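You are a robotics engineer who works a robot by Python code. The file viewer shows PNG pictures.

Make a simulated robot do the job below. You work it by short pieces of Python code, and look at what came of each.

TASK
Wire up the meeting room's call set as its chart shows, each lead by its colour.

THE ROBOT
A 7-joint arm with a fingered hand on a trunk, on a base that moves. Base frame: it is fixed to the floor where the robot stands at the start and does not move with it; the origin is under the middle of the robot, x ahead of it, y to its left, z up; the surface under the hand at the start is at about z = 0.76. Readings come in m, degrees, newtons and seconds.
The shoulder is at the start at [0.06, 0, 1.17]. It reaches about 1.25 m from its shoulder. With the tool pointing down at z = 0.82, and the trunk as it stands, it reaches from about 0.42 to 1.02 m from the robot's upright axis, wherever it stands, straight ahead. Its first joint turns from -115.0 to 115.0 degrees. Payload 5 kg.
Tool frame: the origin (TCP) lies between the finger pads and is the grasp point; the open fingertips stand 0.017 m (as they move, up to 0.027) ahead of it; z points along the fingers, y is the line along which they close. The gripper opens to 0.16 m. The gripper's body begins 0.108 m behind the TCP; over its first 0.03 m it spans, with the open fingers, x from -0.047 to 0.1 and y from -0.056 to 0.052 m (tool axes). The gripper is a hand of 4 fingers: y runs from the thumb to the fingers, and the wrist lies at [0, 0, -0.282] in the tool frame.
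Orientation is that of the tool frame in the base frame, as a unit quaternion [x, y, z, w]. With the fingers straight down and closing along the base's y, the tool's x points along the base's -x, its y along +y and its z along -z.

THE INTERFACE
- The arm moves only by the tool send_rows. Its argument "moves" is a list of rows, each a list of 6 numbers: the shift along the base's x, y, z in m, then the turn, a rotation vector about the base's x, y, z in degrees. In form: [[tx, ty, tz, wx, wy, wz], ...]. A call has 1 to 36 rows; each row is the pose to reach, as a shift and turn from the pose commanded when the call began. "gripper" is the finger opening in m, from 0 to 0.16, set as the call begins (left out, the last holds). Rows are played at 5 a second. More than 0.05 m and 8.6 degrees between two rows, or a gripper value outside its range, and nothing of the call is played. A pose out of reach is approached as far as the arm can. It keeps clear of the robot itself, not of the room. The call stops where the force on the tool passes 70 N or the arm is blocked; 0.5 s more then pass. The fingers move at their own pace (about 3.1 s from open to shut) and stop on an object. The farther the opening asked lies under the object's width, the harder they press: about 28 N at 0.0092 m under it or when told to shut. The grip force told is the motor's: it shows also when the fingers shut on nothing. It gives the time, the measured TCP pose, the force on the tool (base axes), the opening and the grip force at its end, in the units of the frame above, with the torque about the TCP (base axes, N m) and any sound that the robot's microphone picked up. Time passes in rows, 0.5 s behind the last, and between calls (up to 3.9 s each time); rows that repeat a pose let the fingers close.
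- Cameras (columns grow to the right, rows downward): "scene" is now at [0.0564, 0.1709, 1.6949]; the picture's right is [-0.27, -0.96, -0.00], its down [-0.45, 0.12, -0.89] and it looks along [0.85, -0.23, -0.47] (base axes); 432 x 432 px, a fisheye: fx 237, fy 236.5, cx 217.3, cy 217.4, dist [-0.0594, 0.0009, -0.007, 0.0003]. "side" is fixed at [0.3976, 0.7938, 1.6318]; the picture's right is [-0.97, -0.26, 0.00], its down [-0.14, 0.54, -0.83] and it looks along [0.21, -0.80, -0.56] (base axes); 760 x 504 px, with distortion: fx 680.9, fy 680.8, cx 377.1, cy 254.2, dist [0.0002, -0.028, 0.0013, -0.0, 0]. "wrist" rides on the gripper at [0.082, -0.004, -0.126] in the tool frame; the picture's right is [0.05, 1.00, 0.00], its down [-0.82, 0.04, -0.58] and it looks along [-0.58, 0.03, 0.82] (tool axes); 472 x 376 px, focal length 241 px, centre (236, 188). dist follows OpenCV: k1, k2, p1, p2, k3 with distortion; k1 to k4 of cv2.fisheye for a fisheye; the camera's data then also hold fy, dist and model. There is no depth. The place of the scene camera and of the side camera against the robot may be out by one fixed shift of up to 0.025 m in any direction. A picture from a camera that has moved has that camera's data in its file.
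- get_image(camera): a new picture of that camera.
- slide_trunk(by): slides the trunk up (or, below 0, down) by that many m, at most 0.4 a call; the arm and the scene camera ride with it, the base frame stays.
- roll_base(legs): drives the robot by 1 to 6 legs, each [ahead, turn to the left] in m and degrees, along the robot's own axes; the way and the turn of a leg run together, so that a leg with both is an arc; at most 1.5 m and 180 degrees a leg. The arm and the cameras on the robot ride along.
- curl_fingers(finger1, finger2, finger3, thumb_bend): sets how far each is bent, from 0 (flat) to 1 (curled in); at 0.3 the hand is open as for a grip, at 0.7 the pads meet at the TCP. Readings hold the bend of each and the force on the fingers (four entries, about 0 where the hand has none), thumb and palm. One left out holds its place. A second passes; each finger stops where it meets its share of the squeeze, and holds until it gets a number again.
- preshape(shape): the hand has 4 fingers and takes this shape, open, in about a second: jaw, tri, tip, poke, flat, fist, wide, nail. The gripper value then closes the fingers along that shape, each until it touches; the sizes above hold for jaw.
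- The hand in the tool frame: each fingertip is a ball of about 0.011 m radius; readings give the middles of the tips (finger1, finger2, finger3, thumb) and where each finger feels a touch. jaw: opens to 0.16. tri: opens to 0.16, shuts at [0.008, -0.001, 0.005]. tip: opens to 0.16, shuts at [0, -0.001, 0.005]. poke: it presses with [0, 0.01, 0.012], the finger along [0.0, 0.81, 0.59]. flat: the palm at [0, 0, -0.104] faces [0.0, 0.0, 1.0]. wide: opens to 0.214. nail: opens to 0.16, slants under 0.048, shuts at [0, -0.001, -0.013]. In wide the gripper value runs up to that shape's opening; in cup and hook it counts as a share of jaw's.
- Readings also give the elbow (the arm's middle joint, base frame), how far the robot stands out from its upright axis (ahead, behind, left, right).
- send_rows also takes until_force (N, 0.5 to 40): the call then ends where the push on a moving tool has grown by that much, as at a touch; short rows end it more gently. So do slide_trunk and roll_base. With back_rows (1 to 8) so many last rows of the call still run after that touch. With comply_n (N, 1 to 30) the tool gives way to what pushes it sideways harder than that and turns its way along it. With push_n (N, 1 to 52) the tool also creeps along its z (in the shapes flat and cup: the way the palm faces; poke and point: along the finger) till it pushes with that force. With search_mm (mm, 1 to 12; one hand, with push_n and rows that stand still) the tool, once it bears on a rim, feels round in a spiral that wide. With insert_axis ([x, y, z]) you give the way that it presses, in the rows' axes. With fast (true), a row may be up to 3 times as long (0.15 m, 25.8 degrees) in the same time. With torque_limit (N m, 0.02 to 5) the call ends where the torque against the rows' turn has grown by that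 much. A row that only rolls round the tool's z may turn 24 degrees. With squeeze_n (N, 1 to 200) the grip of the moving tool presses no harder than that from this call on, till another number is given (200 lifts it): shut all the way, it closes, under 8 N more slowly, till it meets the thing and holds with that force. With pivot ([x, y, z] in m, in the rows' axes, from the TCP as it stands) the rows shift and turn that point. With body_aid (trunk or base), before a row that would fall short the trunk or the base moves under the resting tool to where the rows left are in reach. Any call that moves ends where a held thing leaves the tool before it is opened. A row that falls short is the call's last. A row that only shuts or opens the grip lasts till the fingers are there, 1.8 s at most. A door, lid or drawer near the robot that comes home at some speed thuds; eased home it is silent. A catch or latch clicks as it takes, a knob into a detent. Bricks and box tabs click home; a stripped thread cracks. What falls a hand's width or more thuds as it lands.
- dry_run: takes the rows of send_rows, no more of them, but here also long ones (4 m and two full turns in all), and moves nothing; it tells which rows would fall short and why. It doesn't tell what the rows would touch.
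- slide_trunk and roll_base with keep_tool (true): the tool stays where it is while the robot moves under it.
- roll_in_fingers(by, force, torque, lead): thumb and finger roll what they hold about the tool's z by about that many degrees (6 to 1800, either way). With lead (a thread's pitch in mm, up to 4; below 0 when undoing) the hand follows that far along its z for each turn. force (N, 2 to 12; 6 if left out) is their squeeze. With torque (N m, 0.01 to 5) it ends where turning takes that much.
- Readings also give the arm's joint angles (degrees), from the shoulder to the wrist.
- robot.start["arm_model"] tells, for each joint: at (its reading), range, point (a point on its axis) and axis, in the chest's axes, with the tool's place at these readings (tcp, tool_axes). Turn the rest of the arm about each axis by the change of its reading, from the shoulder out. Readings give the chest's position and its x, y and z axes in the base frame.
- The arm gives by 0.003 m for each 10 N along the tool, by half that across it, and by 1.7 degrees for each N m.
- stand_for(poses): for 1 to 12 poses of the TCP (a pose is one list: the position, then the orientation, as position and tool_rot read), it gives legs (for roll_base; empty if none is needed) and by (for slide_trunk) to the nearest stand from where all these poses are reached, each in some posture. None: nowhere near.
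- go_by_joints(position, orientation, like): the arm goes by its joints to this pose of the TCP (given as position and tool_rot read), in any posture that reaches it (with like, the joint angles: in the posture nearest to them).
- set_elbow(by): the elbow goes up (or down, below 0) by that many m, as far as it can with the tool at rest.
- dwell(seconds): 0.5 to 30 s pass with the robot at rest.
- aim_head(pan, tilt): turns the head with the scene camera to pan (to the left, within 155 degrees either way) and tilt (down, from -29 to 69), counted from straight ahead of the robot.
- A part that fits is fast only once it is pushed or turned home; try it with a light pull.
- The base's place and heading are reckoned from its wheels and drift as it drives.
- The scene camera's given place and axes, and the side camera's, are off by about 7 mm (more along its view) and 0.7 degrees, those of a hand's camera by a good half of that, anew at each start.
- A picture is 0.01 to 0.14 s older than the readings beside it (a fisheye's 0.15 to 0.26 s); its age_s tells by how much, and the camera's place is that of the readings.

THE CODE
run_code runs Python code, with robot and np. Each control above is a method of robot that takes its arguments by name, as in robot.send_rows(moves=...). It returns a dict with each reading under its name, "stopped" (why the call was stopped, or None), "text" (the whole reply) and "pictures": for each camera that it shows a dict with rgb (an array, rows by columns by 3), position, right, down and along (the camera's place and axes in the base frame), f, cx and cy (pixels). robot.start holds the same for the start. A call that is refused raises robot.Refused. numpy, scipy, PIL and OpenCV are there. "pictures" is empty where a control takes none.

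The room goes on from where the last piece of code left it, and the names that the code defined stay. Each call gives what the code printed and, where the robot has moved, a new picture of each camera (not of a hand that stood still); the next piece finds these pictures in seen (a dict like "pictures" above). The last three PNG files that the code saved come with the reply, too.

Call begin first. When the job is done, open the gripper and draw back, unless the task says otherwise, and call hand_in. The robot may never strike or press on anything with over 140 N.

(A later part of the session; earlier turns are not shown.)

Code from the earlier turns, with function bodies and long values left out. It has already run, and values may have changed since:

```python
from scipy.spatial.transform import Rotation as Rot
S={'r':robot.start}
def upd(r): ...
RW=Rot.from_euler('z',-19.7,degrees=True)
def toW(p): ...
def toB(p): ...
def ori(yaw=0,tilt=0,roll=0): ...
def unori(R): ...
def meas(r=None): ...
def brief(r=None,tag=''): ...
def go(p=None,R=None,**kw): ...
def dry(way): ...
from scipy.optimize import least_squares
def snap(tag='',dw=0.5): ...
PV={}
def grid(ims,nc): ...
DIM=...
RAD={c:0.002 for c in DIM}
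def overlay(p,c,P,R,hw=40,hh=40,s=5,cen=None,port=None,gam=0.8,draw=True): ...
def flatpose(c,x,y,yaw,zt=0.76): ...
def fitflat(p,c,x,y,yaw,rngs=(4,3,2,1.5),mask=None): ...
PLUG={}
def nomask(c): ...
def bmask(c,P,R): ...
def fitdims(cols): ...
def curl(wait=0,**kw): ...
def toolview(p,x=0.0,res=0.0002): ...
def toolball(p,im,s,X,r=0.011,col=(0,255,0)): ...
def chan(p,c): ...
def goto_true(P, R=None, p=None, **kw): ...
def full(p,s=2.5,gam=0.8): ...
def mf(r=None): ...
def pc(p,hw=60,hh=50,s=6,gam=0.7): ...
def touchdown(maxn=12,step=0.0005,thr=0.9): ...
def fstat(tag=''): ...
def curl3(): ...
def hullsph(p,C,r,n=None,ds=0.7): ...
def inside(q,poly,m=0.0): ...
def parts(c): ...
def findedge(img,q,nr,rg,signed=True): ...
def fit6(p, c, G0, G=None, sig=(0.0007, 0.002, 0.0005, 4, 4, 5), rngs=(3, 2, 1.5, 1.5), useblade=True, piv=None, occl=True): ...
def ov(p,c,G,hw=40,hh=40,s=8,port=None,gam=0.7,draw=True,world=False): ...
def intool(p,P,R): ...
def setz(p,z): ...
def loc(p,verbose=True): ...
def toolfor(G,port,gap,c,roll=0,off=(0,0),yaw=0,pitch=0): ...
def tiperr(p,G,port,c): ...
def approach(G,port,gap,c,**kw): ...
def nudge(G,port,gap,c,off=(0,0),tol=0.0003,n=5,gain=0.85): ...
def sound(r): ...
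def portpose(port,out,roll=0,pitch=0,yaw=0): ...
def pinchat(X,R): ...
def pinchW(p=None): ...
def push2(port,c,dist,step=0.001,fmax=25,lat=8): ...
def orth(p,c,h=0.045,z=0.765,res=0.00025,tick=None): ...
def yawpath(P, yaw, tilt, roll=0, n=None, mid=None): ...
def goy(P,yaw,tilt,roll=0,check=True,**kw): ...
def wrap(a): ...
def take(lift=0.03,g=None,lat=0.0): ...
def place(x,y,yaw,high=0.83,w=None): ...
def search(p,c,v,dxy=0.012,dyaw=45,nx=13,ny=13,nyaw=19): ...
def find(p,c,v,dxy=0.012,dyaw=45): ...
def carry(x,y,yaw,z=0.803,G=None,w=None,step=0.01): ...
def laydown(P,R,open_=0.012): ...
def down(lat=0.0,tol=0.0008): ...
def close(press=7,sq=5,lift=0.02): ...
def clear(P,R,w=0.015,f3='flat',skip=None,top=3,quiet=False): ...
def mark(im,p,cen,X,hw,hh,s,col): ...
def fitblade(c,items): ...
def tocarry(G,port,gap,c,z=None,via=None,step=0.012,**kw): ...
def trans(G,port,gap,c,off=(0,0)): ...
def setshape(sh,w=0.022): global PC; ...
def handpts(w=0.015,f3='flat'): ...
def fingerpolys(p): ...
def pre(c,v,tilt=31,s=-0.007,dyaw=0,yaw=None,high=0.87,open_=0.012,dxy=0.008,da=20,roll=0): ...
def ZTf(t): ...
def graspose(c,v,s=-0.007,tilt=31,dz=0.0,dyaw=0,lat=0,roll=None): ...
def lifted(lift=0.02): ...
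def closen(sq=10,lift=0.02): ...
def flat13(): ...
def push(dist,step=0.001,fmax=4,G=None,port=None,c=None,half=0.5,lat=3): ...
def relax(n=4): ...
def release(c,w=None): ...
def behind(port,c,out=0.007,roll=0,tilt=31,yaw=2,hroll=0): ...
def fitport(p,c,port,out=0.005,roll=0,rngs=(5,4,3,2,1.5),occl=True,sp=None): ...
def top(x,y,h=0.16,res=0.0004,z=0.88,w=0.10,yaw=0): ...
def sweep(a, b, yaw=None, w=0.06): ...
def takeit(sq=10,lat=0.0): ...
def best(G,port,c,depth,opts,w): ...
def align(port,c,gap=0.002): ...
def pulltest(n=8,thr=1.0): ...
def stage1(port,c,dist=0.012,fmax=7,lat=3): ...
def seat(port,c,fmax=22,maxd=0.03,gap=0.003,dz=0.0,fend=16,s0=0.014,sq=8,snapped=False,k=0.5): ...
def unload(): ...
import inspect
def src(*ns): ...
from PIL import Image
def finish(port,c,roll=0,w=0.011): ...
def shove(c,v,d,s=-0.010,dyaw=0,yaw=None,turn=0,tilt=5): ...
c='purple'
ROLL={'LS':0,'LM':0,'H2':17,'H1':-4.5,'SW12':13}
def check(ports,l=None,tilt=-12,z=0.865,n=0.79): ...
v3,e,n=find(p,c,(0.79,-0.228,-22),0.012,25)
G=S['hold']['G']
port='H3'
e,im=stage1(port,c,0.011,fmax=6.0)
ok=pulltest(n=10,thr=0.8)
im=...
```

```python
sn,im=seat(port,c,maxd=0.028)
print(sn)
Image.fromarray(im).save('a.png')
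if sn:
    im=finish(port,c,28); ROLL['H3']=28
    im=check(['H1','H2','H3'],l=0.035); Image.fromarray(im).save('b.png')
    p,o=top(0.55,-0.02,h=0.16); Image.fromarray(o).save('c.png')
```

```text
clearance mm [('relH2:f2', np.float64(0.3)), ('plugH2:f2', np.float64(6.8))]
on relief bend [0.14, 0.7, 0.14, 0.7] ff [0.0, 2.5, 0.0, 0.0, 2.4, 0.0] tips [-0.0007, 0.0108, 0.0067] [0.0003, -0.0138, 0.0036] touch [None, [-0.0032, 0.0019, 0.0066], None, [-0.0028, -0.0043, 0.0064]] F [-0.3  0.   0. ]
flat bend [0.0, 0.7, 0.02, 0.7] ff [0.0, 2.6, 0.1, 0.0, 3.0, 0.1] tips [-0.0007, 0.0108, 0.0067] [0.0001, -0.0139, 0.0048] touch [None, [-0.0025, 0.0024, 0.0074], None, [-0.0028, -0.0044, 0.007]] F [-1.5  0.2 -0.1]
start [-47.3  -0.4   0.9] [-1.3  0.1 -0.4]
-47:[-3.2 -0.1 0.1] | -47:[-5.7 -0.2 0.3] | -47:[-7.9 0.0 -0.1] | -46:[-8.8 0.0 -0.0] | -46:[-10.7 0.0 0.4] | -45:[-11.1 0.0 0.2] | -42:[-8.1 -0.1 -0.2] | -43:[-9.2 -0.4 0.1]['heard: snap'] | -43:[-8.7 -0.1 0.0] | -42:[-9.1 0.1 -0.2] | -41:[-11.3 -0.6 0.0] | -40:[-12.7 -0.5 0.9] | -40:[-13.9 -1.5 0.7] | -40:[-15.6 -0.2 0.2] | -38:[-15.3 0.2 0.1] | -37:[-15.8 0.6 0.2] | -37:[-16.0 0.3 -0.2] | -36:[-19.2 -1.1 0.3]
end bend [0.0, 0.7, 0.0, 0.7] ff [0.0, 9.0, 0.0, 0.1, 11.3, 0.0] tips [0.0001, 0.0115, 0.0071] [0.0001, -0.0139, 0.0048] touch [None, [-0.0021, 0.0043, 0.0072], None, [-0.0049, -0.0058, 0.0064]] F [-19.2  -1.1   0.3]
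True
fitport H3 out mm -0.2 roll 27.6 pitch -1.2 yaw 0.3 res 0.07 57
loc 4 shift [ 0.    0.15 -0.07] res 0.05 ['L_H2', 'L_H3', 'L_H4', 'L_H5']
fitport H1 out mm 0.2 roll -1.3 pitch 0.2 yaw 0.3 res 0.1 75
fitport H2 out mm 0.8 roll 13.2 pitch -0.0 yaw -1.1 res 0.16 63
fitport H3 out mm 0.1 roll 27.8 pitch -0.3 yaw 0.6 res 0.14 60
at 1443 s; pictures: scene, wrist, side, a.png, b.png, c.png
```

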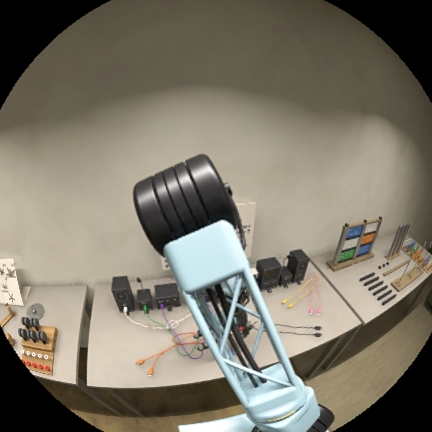

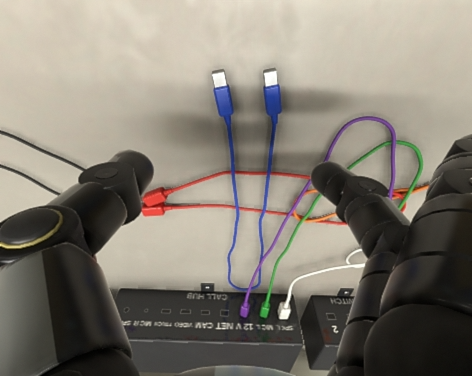

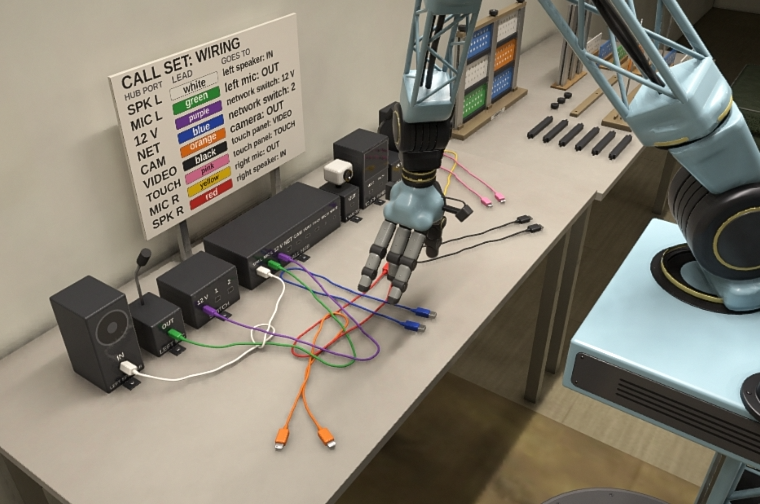

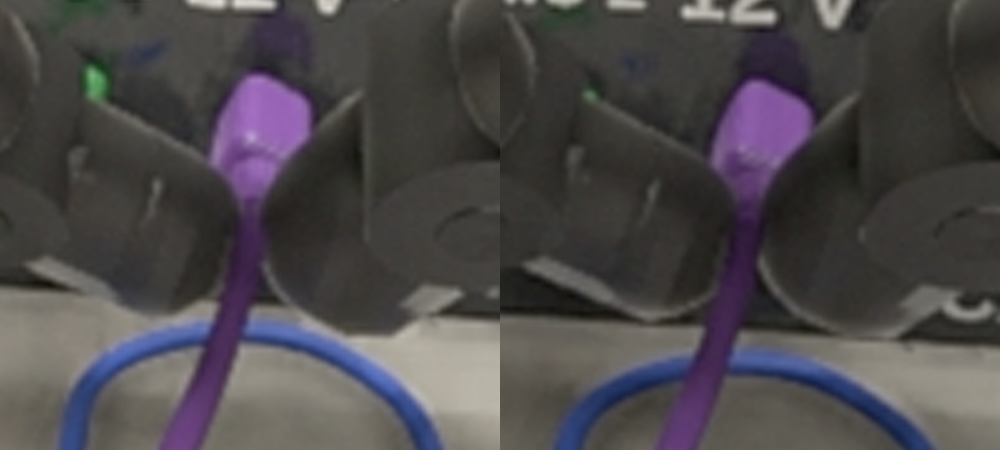

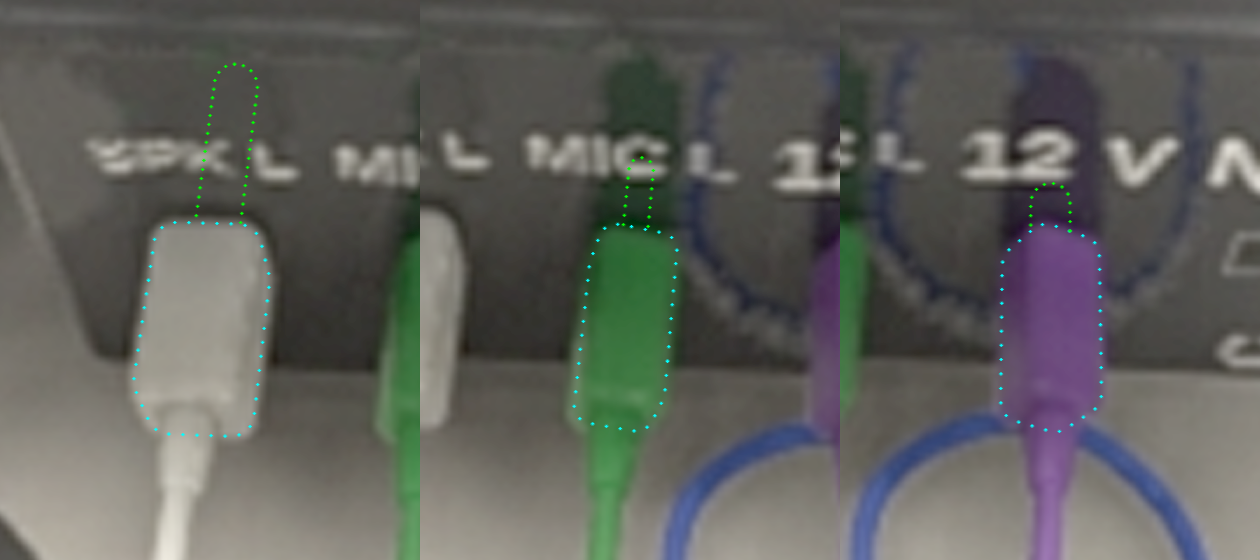

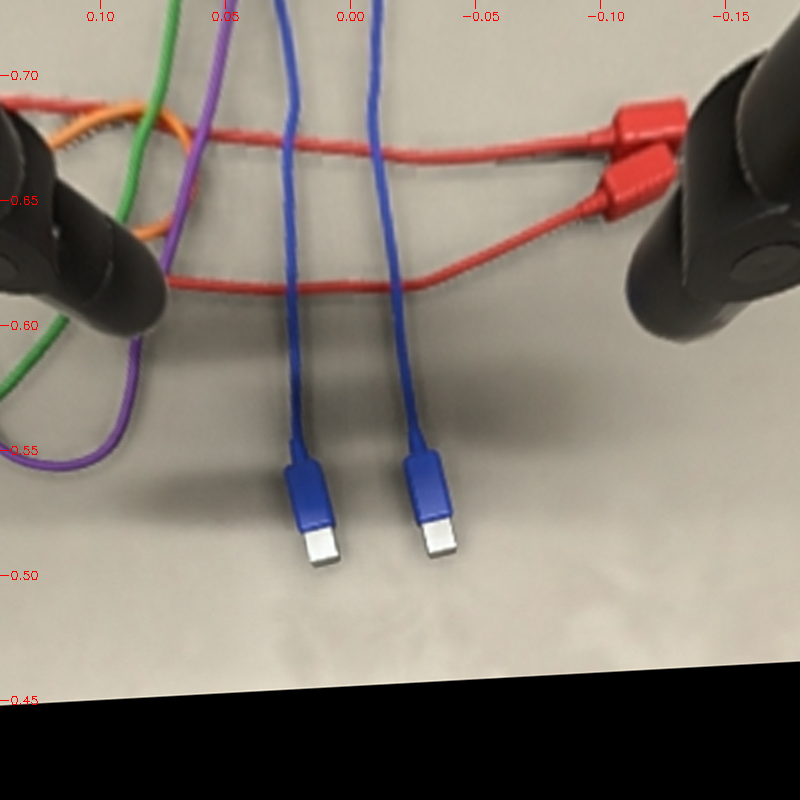

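```python
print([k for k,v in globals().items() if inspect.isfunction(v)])
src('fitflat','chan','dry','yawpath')
print(RAD, S['r']['joint angles'])
for y in (-170,-160,-150,150,160,170,190):
    print(y, dry(yawpath(np.array([0.54,0.0,0.85]),y,11,3))[:110])
```

```text
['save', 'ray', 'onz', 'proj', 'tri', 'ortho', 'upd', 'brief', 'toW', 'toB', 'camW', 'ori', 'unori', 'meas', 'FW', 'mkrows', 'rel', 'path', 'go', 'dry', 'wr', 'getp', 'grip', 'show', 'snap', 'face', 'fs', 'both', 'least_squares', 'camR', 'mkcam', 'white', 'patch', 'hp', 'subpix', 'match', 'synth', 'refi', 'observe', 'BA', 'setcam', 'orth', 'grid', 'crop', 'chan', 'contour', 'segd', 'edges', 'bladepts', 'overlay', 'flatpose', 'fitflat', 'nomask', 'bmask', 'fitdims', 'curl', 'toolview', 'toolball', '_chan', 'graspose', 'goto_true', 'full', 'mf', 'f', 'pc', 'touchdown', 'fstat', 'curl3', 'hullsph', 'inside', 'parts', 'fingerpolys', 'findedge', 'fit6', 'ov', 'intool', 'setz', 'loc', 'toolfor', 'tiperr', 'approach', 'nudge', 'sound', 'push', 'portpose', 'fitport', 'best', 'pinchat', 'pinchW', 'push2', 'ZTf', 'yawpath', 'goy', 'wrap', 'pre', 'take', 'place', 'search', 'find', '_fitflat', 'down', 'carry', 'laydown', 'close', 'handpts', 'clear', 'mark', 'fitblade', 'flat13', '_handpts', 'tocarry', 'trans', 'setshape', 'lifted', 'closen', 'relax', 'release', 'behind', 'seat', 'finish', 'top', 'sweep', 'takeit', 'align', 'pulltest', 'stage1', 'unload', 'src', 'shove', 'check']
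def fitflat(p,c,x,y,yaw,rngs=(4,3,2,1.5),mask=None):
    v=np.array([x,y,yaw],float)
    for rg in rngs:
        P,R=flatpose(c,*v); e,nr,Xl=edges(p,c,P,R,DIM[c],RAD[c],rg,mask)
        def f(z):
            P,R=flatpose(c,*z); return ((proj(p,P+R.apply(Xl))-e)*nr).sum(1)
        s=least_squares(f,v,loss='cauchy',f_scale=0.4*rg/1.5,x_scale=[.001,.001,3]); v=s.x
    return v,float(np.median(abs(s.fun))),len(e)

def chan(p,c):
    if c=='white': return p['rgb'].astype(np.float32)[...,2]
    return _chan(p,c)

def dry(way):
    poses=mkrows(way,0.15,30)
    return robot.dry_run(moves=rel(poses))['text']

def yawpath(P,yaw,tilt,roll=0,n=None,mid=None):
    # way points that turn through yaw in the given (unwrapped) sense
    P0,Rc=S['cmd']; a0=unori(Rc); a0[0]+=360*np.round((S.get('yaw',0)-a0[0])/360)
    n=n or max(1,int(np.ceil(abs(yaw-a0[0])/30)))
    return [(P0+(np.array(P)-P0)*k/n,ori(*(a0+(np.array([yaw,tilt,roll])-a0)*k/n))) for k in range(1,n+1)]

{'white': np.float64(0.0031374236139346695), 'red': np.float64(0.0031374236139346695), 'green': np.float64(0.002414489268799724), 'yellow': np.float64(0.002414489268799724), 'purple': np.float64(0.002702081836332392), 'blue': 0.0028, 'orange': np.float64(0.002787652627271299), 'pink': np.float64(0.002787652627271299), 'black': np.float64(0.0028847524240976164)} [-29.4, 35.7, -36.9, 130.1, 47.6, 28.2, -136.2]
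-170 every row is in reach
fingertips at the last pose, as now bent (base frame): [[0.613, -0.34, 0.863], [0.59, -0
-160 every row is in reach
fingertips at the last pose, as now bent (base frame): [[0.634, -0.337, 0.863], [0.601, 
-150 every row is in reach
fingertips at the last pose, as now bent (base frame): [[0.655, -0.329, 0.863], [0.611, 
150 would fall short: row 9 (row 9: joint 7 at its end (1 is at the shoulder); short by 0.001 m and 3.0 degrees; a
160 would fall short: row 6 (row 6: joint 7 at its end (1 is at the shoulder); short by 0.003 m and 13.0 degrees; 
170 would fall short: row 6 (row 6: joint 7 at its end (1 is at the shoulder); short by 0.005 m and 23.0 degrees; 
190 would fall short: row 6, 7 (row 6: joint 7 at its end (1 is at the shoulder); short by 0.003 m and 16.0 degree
at 1443 s; pictures: scene, wrist, side
```

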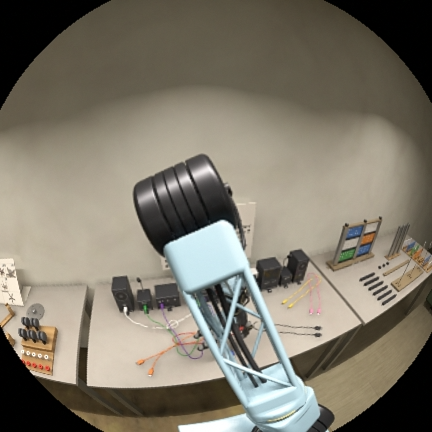

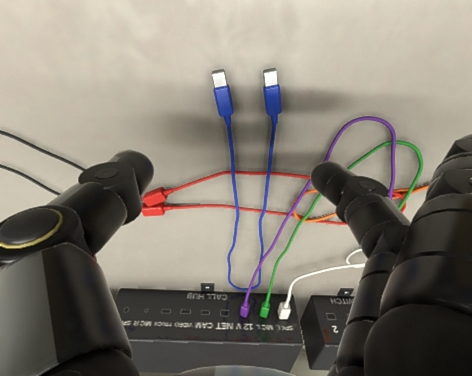

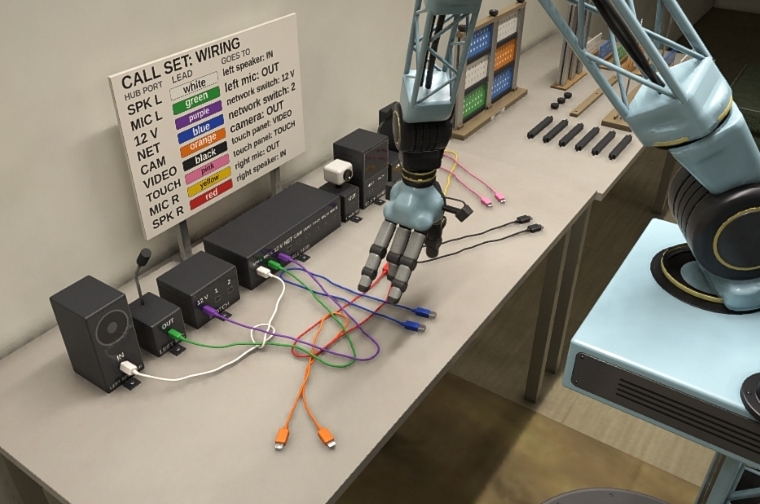

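```python
c='blue'; views=[]
for P,y,t in (((0.52,-0.01,0.82),0,15),((0.53,-0.035,0.815),-80,25),((0.545,-0.01,0.815),-168,15)):
    goy(np.array(P),y,t,0,quiet=True,gripper=0.11,hold=1); views.append(snap('bl'))
PLUG['blue']=[find(views[0],c,v)[0] for v in ((0.521,0.014,-168),(0.523,-0.033,-168))]; PV['blue']=views
items=fitdims(['blue'])
fitblade(c,[(it[1],flatpose(c,*it[2])) for it in items]); print(DIM[c])
Image.fromarray(grid([ov(it[1],c,flatpose(c,*it[2]),36,36,7,world=True) for it in items],3)).save('a.png')
```

```text
['blue'] [26.87 14.09 13.48  3.36] 0.16
    blue [   0.5164    0.0135 -164.8556]
    blue [   0.5168    0.0124 -166.2402]
    blue [   0.5151    0.0126 -166.6239]
    blue [   0.5196   -0.0325 -168.4477]
    blue [   0.5201   -0.0344 -166.9434]
    blue [   0.5184   -0.0345 -166.1423]
blue blade [13.7152 11.5814] 0.53 299
[np.float64(0.026871917421390855), np.float64(0.014088018818178632), np.float64(0.013483817410480572), np.float64(0.013715167556503406), np.float64(0.011581380957859362), 0.008, 0]
at 1453 s; pictures: scene, wrist, side, a.png
```

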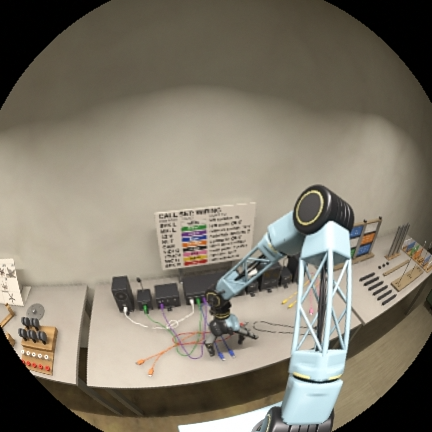

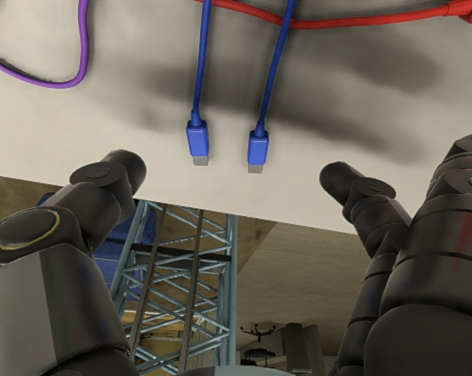

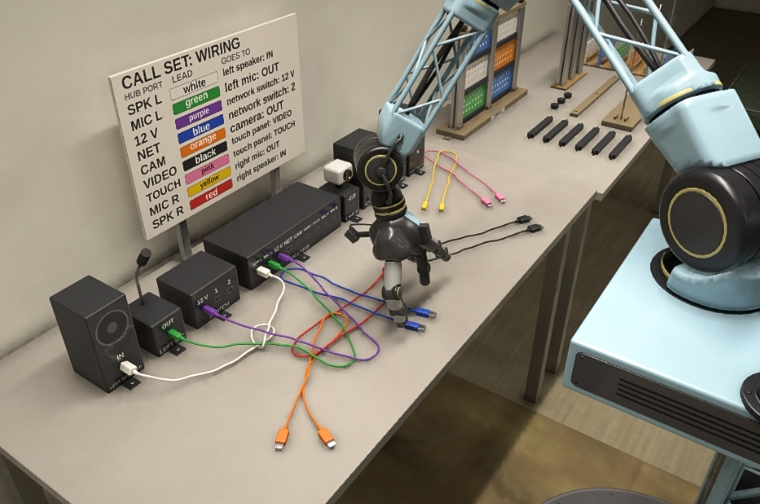

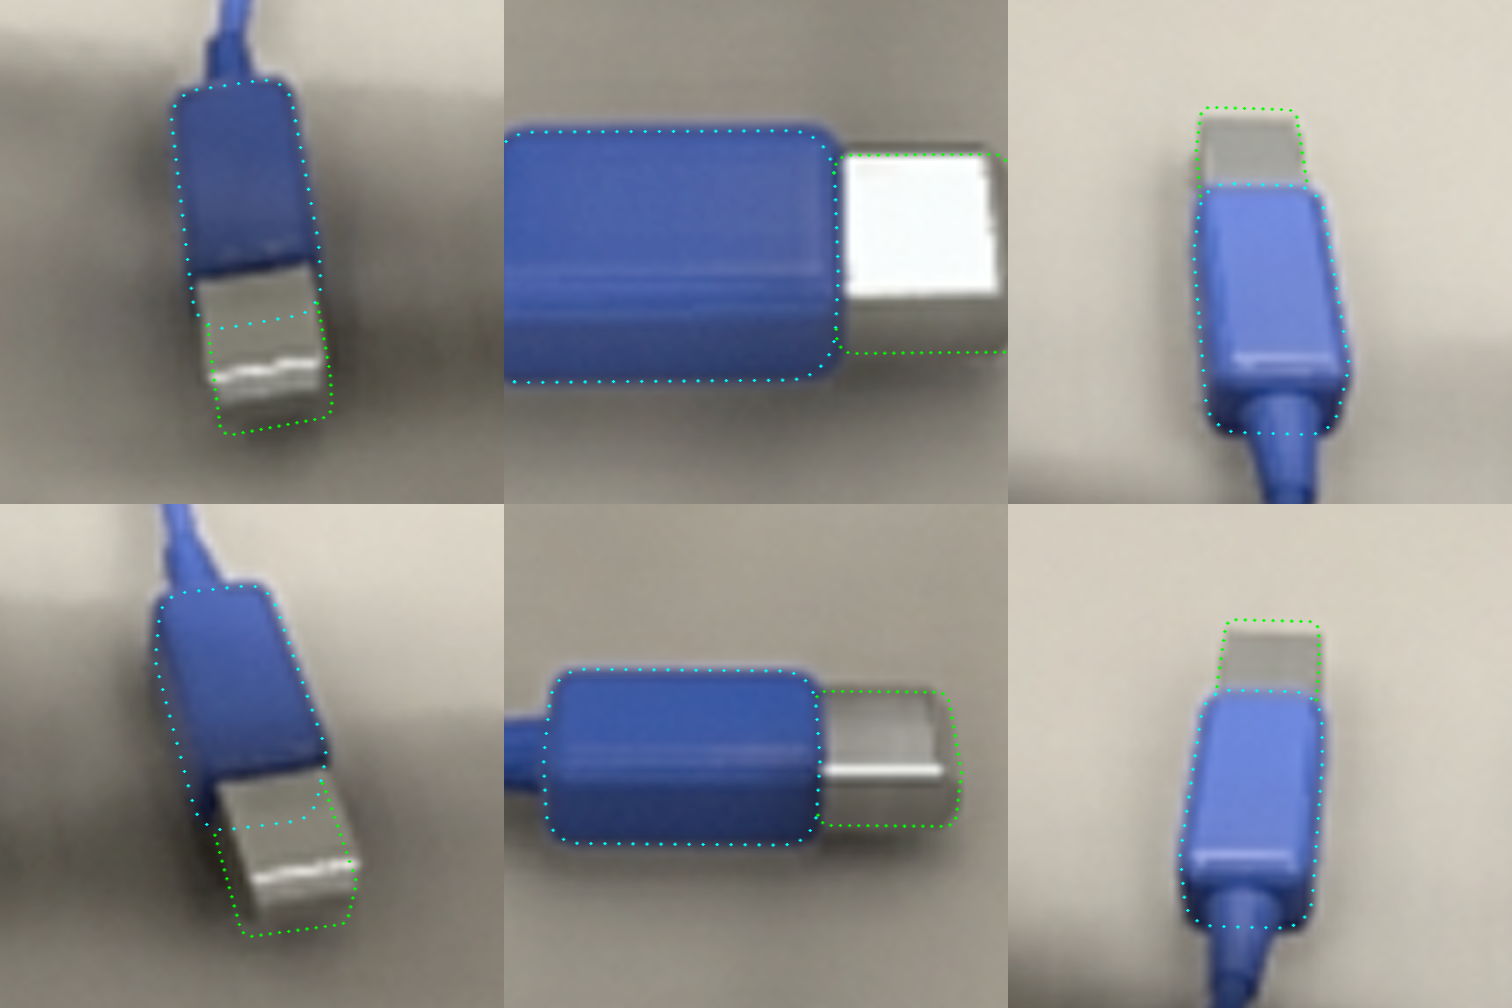

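```python
DIM['blue'][3]=0.0125; DIM['blue'][4]=0.0116
print(S['shape'])
setshape('tip',0.024)
im=pre(c,(0.5151,0.0126,-166.6),tilt=20,s=-0.003,dyaw=2,yaw=-165,open_=0.010,roll=0); Image.fromarray(im).save('a.png')
down()
im=close(press=4,sq=8); Image.fromarray(im).save('b.png')
if S['hold']['held']:
    flat13(); G=S['hold']['G']
    for port in('SW2','H4'):
        print(port); best(G,port,c,0.005,[(0,0,0),(2,0,0),(3,-2,0)],0.014)
```

```text
tip
pre [   0.5147    0.012  -165.803 ] 0.1 80 w 0.025
clearance mm [('relH2:cam', np.float64(162.7)), ('relH1:cam', np.float64(164.1))]
touchdown 5 [0.5412 0.0193 0.7797] [0.13 0.07 1.18] [0.0, 0.0, 0.0, 0.1, 2.0, 0.1] [None, None, None, [0.0082, -0.0277, 0.0193]]
down [   0.5145    0.0119 -166.1445] 0.08 77 s -1.6 lat -0.8 h 9.1
touchdown 0 [0.5373 0.0177 0.7802] [-0.37 -0.21  1.3 ] [0.1, 0.0, 0.0, 0.0, 2.1, 0.0] [None, None, None, [0.0087, -0.0267, 0.0193]]
down [   0.5131    0.012  -166.081 ] 0.11 74 s -3.7 lat 0.6 h 9.1
closed bend [0.21, 0.68, 0.22, 0.67] ff [2.1, 6.5, 0.1, 0.1, 10.4, 0.0] tips [-0.0003, 0.0148, 0.004] [0.0002, -0.0178, 0.0038] touch [[0.033, 0.1024, 0.009], [0.0015, 0.0074, 0.0062], None, [0.0028, -0.0132, 0.012]] F [-0.7  0.   5.4]
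lift bend [0.27, 0.68, 0.27, 0.67] ff [0.1, 6.3, 0.1, 0.0, 5.6, 0.1] tips [-0.0002, 0.0146, 0.0063] [-0.0001, -0.0172, 0.0043] touch [None, [0.0012, 0.0071, 0.0074], None, [0.0007, -0.0074, 0.0072]] F [-0.1 -0.3 -0.3]
fit6 d(mm) [0.37 0.89 0.46] rot(r,p,y) [ 2.   1.3 -1.3] res 0.16 n 36 38
balls from rear centre (mm) [ 3.  14.2  6.9] [  4.1 -17.5  10.1] hand vs plug ytr [ 3.3 21.2 -2.4]
flat bend [0.03, 0.68, 0.09, 0.67] ff [0.0, 6.3, 0.1, 0.1, 5.6, 0.1] tips [-0.0002, 0.0146, 0.0063] [-0.0001, -0.0172, 0.0043] touch [None, [0.0015, 0.0077, 0.007], None, [0.0016, -0.0077, 0.0073]] F [-0.2 -0.1 -0.2]
SW2
(0, 0, 0) clearance mm [('LM:f3', np.float64(6.2)), ('SW:f3', np.float64(16.4))]
(2, 0, 0) clearance mm [('LM:f3', np.float64(10.6)), ('SW:th', np.float64(17.3))]
(3, -2, 0) clearance mm [('LM:f3', np.float64(11.6)), ('SW:th', np.float64(16.5))]
H4
(0, 0, 0) clearance mm [('plugH3:f2', np.float64(-1.7)), ('relH3:f2', np.float64(1.1))]
(2, 0, 0) clearance mm [('plugH3:f2', np.float64(-0.4)), ('relH3:f2', np.float64(2.0))]
(3, -2, 0) clearance mm [('plugH3:f2', np.float64(0.6)), ('relH3:f2', np.float64(3.5))]
at 1494 s; pictures: scene, wrist, side, a.png, b.png
```

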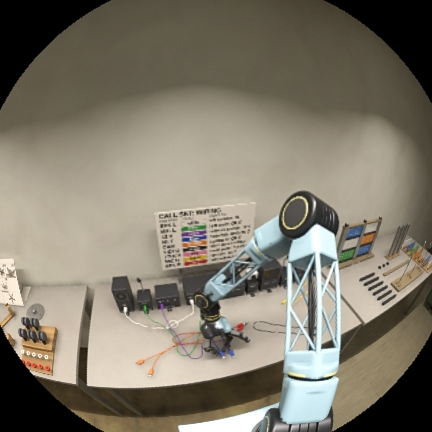

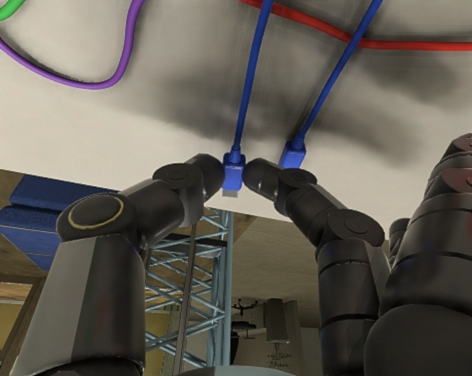

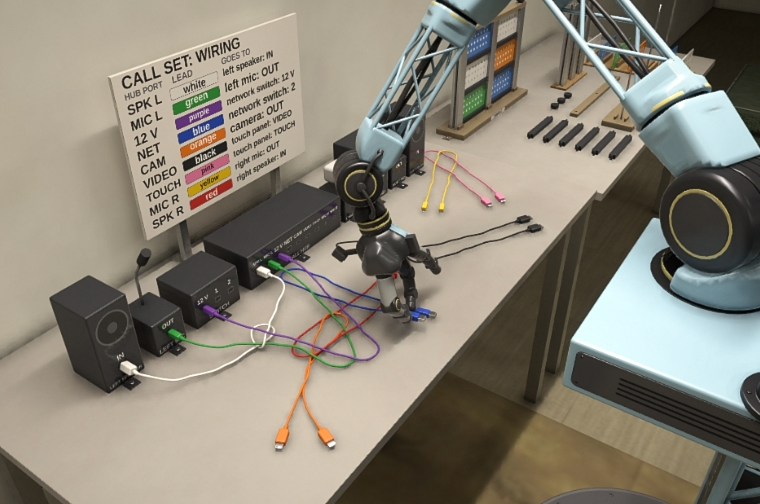

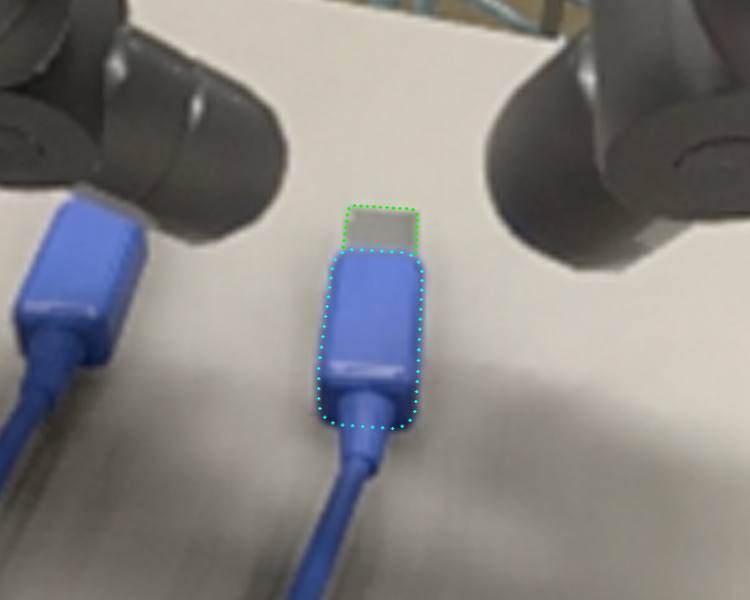

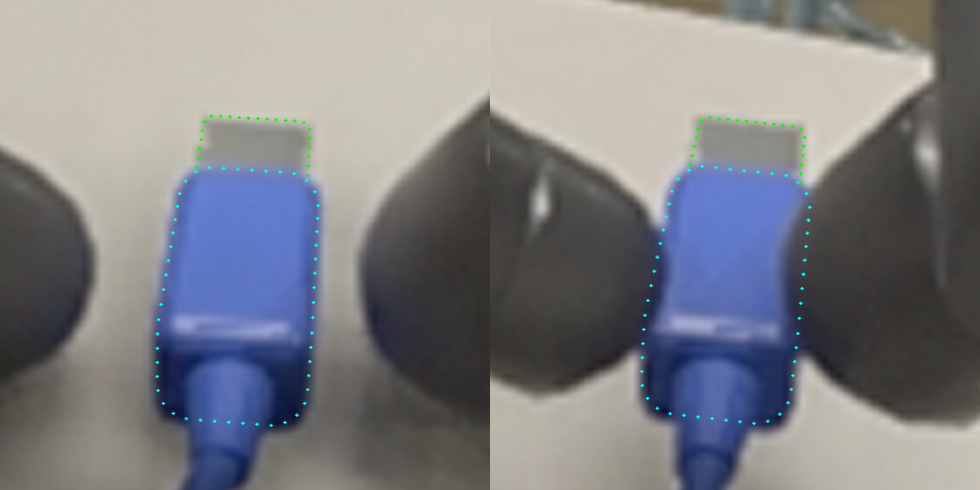

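```python
port='SW2'
p=tocarry(G,port,0.07,c,z=0.86,via=[(0.57,0.01,0.86),(0.63,0.02,0.88),(0.69,0.07,0.88)],step=0.008,yaw=0.5,pitch=0,roll=0)
im=align(port,c); Image.fromarray(im).save('a.png')
```

```text
would fall short: row 2 (row 2: joint 7 at its end (1 is at the shoulder); short by 0.029 m and 11.0 degrees; another posture of the arm reaches the last pose; with body_aid the robot looks for a place from which the rows are in reach)
fingertips at the last pose, as now bent (base frame): [[0.863, -0.013, 0.855], [0.867, -0.125, 0.854], [0.917, -0.033, 0.875], [0.857, -0.156, 0.857]]
Traceback (most recent call last):
  File "code108", line 2, in <module>
    p=tocarry(G,port,0.07,c,z=0.86,via=[(0.57,0.01,0.86),(0.63,0.02,0.88),(0.69,0.07,0.88)],step=0.008,yaw=0.5,pitch=0,roll=0)
  File "code55", line 22, in tocarry
    t=(i+1)/len(pts); r=goy(q,y0+(ty-y0)*t,a0[1]+(a[1]-a0[1])*t,a0[2]+(a[2]-a0[2])*t,step=step,astep=3.5,quiet=True)
                        ~~~^^^^^^^^^^^^^^^^^^^^^^^^^^^^^^^^^^^^^^^^^^^^^^^^^^^^^^^^^^^^^^^^^^^^^^^^^^^^^^^^^^^^^^^^^
  File "code36", line 26, in goy
    if not t.startswith('every row'): print(t); raise Exception('not in reach')
                                                ^^^^^^^^^^^^^^^^^^^^^^^^^^^^^^^
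Exception: not in reach
at 1505 s; pictures: scene, wrist, side
```

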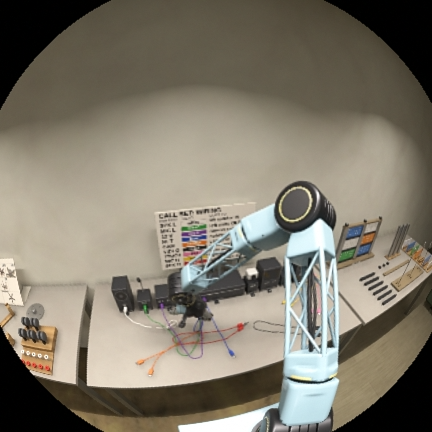

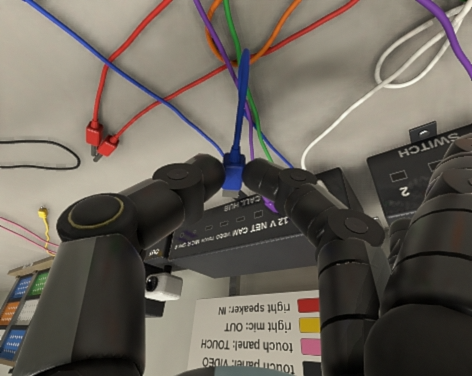

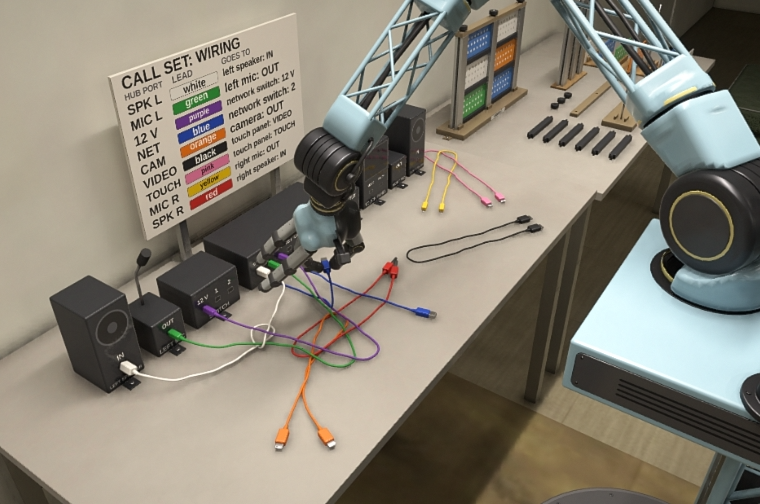

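```python
print(S['r']['joint angles'],S['r']['elbow'],S['cmd'][0],unori(S['cmd'][1]),S['yaw']); fstat()
am=robot.start['arm_model']; print(am)
```

```text
[24.9, 50.0, 49.9, 117.7, 94.6, -52.1, -150.3] [0.458, -0.3131, 1.4688] [0.69 0.07 0.88] [-38.4908  20.8942  -1.7351] -38.49082661575005
 bend [0.03, 0.68, 0.09, 0.67] ff [0.0, 6.2, 0.0, 0.0, 5.7, 0.1] tips [-0.0002, 0.0146, 0.0063] [-0.0001, -0.0172, 0.0043] touch [None, [0.0009, 0.0074, 0.0072], None, [0.0004, -0.0082, 0.0084]] F [ 0.2 -1.1 -0.1]
{'at': [82.68, 29.77, 23.65, 91.36, -13.02, 61.59, -145.58], 'range': [[-112.0, 112.0], [-18.0, 155.0], [-147.0, 147.0], [2.0, 147.0], [-164.0, 164.0], [-115.0, 115.0], [-172.0, 172.0]], 'point': [[0.06, 0.0002, -0.0999], [0.06, 0.0002, 0.0001], [0.0694, -0.0735, 0.1301], [0.1131, -0.2774, 0.4138], [0.1897, -0.4065, 0.3807], [0.3456, -0.6339, 0.2319], [0.3457, -0.6339, 0.1619]], 'axis': [[0.0, -0.0002, -1.0], [0.9919, 0.1273, 0.0], [0.0632, -0.4924, 0.8681], [0.8642, 0.4621, 0.1992], [0.4976, -0.7257, -0.4751], [0.825, 0.5651, 0.0009], [0.0012, -0.0001, -1.0]], 'slides': [False, False, False, False, False, False, False], 'tcp': [0.3459, -0.6339, -0.0499], 'tool_axes': [[-1.0, 0.0002, -0.0012], [0.0002, 1.0, -0.0001], [0.0012, -0.0001, -1.0]]}
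at 1505 s; pictures: none, as the robot has not moved
```

```python
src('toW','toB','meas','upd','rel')
AM=robot.start['arm_model']
def fk(q,r=None):
    r=r or S['r']; R=Rot.identity(); t=np.zeros(3)
    for i in range(7):
        a=np.array(AM['axis'][i]); a/=np.linalg.norm(a); pt=np.array(AM['point'][i]); Ri=Rot.from_rotvec(a*(q[i]-AM['at'][i]),degrees=True)
        t=t+R.apply(pt-Ri.apply(pt)); R=R*Ri
    P=R.apply(AM['tcp'])+t; Rt=R*Rot.from_matrix(np.array(AM['tool_axes']).T)
    C=Rot.from_matrix(np.array(r['chest axes']).T)
    return np.array(r['chest position'])+C.apply(P),C*Rt
P,R=fk(S['r']['joint angles']); print(P,R.as_quat(),S['r']['position'],S['r']['tool_rot'])
```

```text
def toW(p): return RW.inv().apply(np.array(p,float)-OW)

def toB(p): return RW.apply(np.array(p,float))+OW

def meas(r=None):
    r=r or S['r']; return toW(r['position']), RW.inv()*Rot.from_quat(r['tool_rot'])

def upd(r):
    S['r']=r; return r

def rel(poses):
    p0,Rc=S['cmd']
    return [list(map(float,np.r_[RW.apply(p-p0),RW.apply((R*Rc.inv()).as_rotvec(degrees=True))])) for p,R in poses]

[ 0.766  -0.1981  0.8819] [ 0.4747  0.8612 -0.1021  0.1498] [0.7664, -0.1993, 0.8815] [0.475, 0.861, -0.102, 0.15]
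at 1505 s; pictures: none, as the robot has not moved
```

```python
def fkW(q):
    P,R=fk(q); return toW(P),RW.inv()*R
def ik(P,R,q0,j3=None):
    def f(q):
        p,r=fkW(q); return np.r_[(p-P)*1000,(r*R.inv()).as_rotvec(degrees=True)*3,0.02*(q-q0),0 if j3 is None else (q[2]-j3)]
    lo,hi=np.array(AM['range']).T; s=least_squares(f,np.clip(q0,lo+1,hi-1),bounds=(lo,hi)); return s.x,s.cost
q0=np.array(S['r']['joint angles'])
for tgt in ((-38,21),(0,21),(0,35),(-20,40)):
  for j3 in (-12,0,15):
    P=np.array([0.69,0.07,0.90]); R=ori(tgt[0],tgt[1],0)
    q,cst=ik(P,R,np.array([-17,45,-12,110,15,18,-95.]),j3)
    tr=[fkW(q0+(q-q0)*t) for t in np.linspace(0,1,11)]
    X=np.array([t[0] for t in tr]); A=np.array([unori(t[1]) for t in tr])
    print(tgt,j3,q.round(0),'min',X.min(0).round(3),'max',X.max(0).round(3),'ang',A.min(0).round(0),A.max(0).round(0))
```

```text
(-38, 21) -12 [-23.  35. -12. 119. -36.  16.  -4.] min [0.688 0.07  0.864] max [0.777 0.198 0.9  ] ang [-38.  15.  -2.] [-28.  31.  27.]
(-38, 21) 0 [-14.  35.  -0. 119. -52.  21.  10.] min [0.684 0.07  0.871] max [0.786 0.225 0.902] ang [-38.  10.  -2.] [-28.  30.  32.]
(-38, 21) 15 [ -1.  36.  15. 119. -65.  27.  19.] min [0.673 0.07  0.878] max [0.79  0.249 0.923] ang [-38.   6.  -2.] [-29.  29.  36.]
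(0, 21) -12 [ -18.   33.  -12.  123.   47.    5. -128.] min [0.688 0.07  0.856] max [0.726 0.086 0.9  ] ang [-38.  21.  -2.] [-0. 28.  2.]
(0, 21) 0 [ -8.  33.  -0. 123. -38.   4. -45.] min [0.688 0.07  0.882] max [0.788 0.162 0.908] ang [-38.  21.  -2.] [ 0. 38. 19.]
(0, 21) 15 [  5.  34.  15. 123. -75.  11. -12.] min [0.688 0.07  0.882] max [0.8   0.211 0.939] ang [-38.  20.  -2.] [ 0. 38. 30.]
(0, 35) -12 [-19.  34. -12. 132.  -1. -19. -78.] min [0.688 0.066 0.872] max [0.745 0.087 0.9  ] ang [-38.  21.  -2.] [-0. 41.  4.]
(0, 35) 0 [ -8.  33.  -0. 132.  14. -20. -96.] min [0.688 0.066 0.877] max [0.737 0.079 0.9  ] ang [-38.  21.  -2.] [-0. 39.  3.]
(0, 35) 15 [   5.   34.   15.  132.   30.  -23. -116.] min [0.688 0.064 0.881] max [0.727 0.072 0.9  ] ang [-38.  21.  -2.] [ 0. 37.  2.]
(-20, 40) -12 [-27.  36. -12. 131.  43. -25. -97.] min [0.688 0.07  0.852] max [0.7   0.072 0.9  ] ang [-38.  21.  -2.] [-20.  40.   0.]
(-20, 40) 0 [ -16.   35.   -0.  131.   50.  -30. -107.] min [0.688 0.069 0.864] max [0.699 0.072 0.9  ] ang [-38.  21.  -2.] [-20.  40.   0.]
(-20, 40) 15 [  -3.   36.   15.  131.   54.  -36. -116.] min [0.688 0.066 0.875] max [0.698 0.072 0.9  ] ang [-38.  21.  -2.] [-20.  40.   0.]
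at 1505 s; pictures: none, as the robot has not moved
```

```python
def byjoints(P,R,j3=-10,q1=(-17,45,-12,110,15,18,-95.),do=True):
    q0=np.array(S['r']['joint angles']); q,cst=ik(np.array(P),R,np.array(q1,float),j3)
    tr=[fkW(q0+(q-q0)*t) for t in np.linspace(0,1,15)]; X=np.array([t[0] for t in tr]); A=np.array([unori(t[1]) for t in tr])
    cl=min(clear(t[0],t[1],0.03,quiet=True) for t in tr)
    print(q.round(0),'min',X.min(0).round(3),'max',X.max(0).round(3),'ang',A.min(0).round(0),A.max(0).round(0),'clear',cl)
    if do and cl>15 and X[:,2].min()>0.835:
        r=upd(robot.go_by_joints(position=list(map(float,toB(P))),orientation=list(map(float,(RW*R).as_quat())),like=list(map(float,q))))
        S['cmd']=meas(); S['yaw']=unori(R)[0]; brief(); print(r['joint angles'])
byjoints([0.735,0.12,0.90],ori(0,21,0),-12)
fstat()
```

```text
[-22.  37. -12. 116.  18.   8. -94.] min [0.688 0.072 0.866] max [0.774 0.149 0.9  ] ang [-38.  21.  -2.] [-0. 32. 10.] clear 63.4
Traceback (most recent call last):
  File "code112", line 9, in <module>
    byjoints([0.735,0.12,0.90],ori(0,21,0),-12)
    ~~~~~~~~^^^^^^^^^^^^^^^^^^^^^^^^^^^^^^^^^^^
  File "code112", line 7, in byjoints
    r=upd(robot.go_by_joints(position=list(map(float,toB(P))),orientation=list(map(float,(RW*R).as_quat())),like=list(map(float,q))))
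          ~~~~~~~~~~~~~~~~~~^^^^^^^^^^^^^^^^^^^^^^^^^^^^^^^^^^^^^^^^^^^^^^^^^^^^^^^^^^^^^^^^^^^^^^^^^^^^^^^^^^^^^^^^^^^^^^^^^^^^^^^^
Refused: it found no way there; nothing moved
at 1505 s; pictures: scene, wrist, side
```

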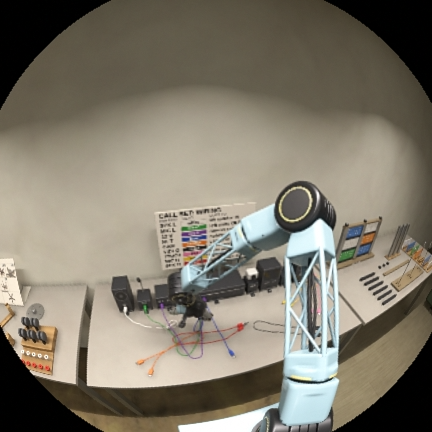

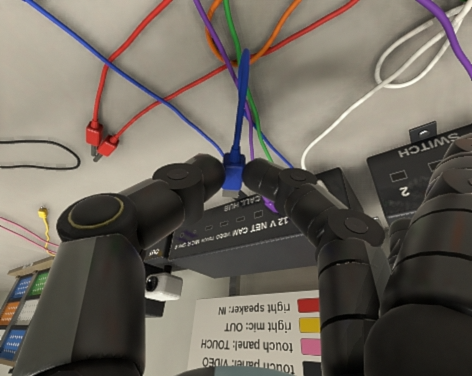

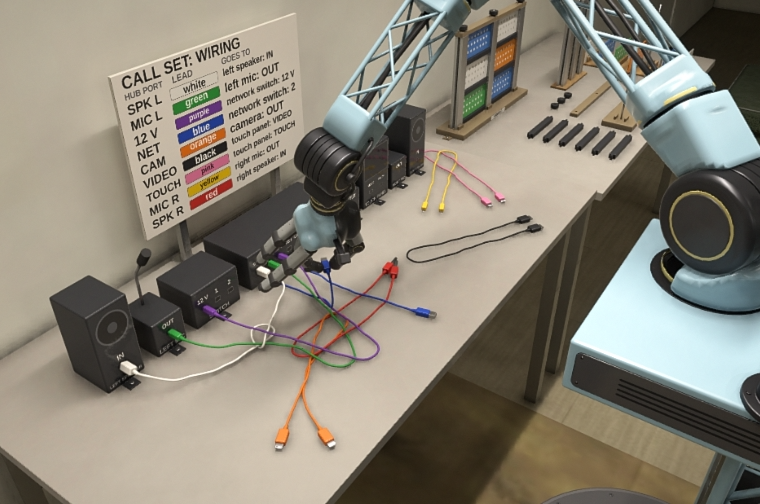

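```python
for P,a,j3,q1 in (([0.69,0.07,0.90],(-10,38,0),0,(-12,35,0,131,30,-25,-100)),([0.69,0.07,0.90],(-20,40,0),10,(-12,35,0,131,50,-30,-107))):
    try:
        byjoints(P,ori(*a),j3,q1); break
    except robot.Refused as e: print(e)
fstat()
```

```text
[ -12.   34.   -0.  132.   33.  -26. -102.] min [0.688 0.067 0.87 ] max [0.715 0.072 0.9  ] ang [-38.  21.  -2.] [-10.  39.   1.] clear 81.3
 t 1509.2 stop None p [0.6901 0.0698 0.9006] ytr [-9.9 37.7  0.1] F [-0.5 -0.2 -0.6] M [0.03 0.01 0.  ] w 0.1285 gf 5.6
[-12.9, 34.1, -0.7, 132.0, 32.1, -25.2, -101.4]
 bend [0.03, 0.68, 0.09, 0.67] ff [0.0, 6.0, 0.1, 0.0, 5.6, 0.1] tips [-0.0002, 0.0146, 0.0063] [-0.0001, -0.0172, 0.0043] touch [None, [0.0014, 0.0074, 0.0073], None, [0.0009, -0.0087, 0.0081]] F [-0.5 -0.2 -0.6]
at 1509 s; pictures: scene, wrist, side
```

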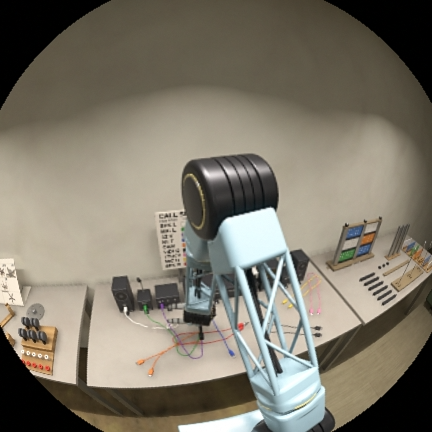

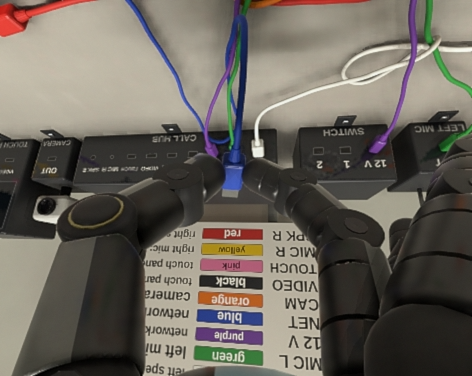

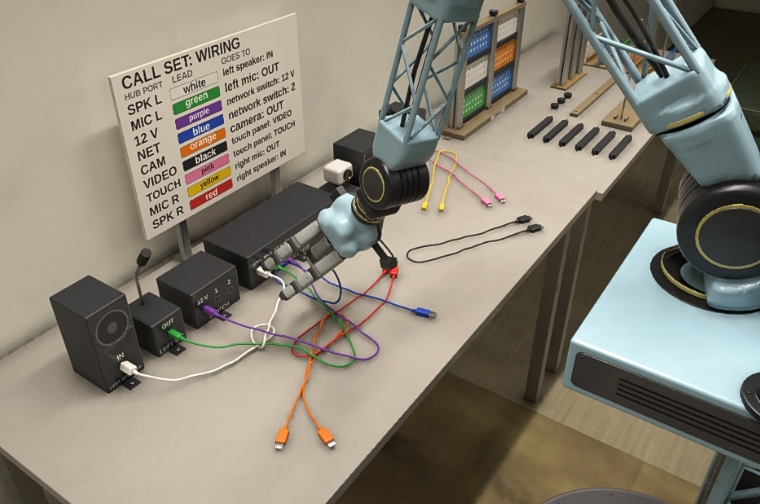

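```python
byjoints([0.72,0.10,0.90],ori(8,8,0),0,(-10,38,0,115,0,20,-80))
print(S['r']['joint angles'])
if S['r']['joint angles'][5]>5 and abs(S['r']['joint angles'][4])<60:
    p=tocarry(G,port,0.07,c,z=0.86,step=0.008,yaw=0.5,pitch=0,roll=0); print(S['r']['joint angles'])
    im=align(port,c); Image.fromarray(im).save('a.png')
```

```text
[ -9.  37.   0. 109.  -0.  25. -89.] min [0.689 0.069 0.886] max [0.72  0.122 0.9  ] ang [-10.   8.  -0.] [ 8. 38.  4.] clear 120.1
 t 1511.9 stop None p [0.7204 0.0993 0.8996] ytr [7.8 7.8 0. ] F [ 0.3  0.  -0.1] M [-0.05 -0.03 -0.02] w 0.1285 gf 5.5
[-8.2, 37.4, 0.6, 109.3, -0.9, 25.5, -88.6]
[-8.2, 37.4, 0.6, 109.3, -0.9, 25.5, -88.6]
carried bend [0.03, 0.68, 0.09, 0.67] ff [0.1, 5.8, 0.0, 0.0, 5.5, 0.1] tips [-0.0002, 0.0146, 0.0063] [0.0004, -0.0173, 0.0031] touch [None, [0.0011, 0.0072, 0.0071], None, [0.0012, -0.0077, 0.009]] F [ 0.7  0.  -0.3]
loc 7 shift [ 0.16 -0.8   0.52] res 0.06 ['L_SW12', 'L_SW1', 'L_SW2', 'L_H4', 'N2_-1', 'N2_1', 'N3_1']
fit6 d(mm) [-0.58  0.76 -0.26] rot(r,p,y) [ 2.1  0.1 -0.7] res 0.22 n 39 40
tip-port mm [-71.88   0.66   1.32] ypr [ 1.   1.5 -0.2]
[-23.7, 47.0, -10.2, 110.3, -1.5, 2.8, -74.8]
tip-port mm [-14.15   0.7   -0.67] ypr [ 1.   1.5 -0.2]
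tip-port mm [-6.52  0.16  0.24] ypr [ 1.1  1.5 -0.1]
tip-port mm [-2.53  0.19  0.22] ypr [ 1.   1.5 -0.2]
at 1522 s; pictures: scene, wrist, side, a.png
```

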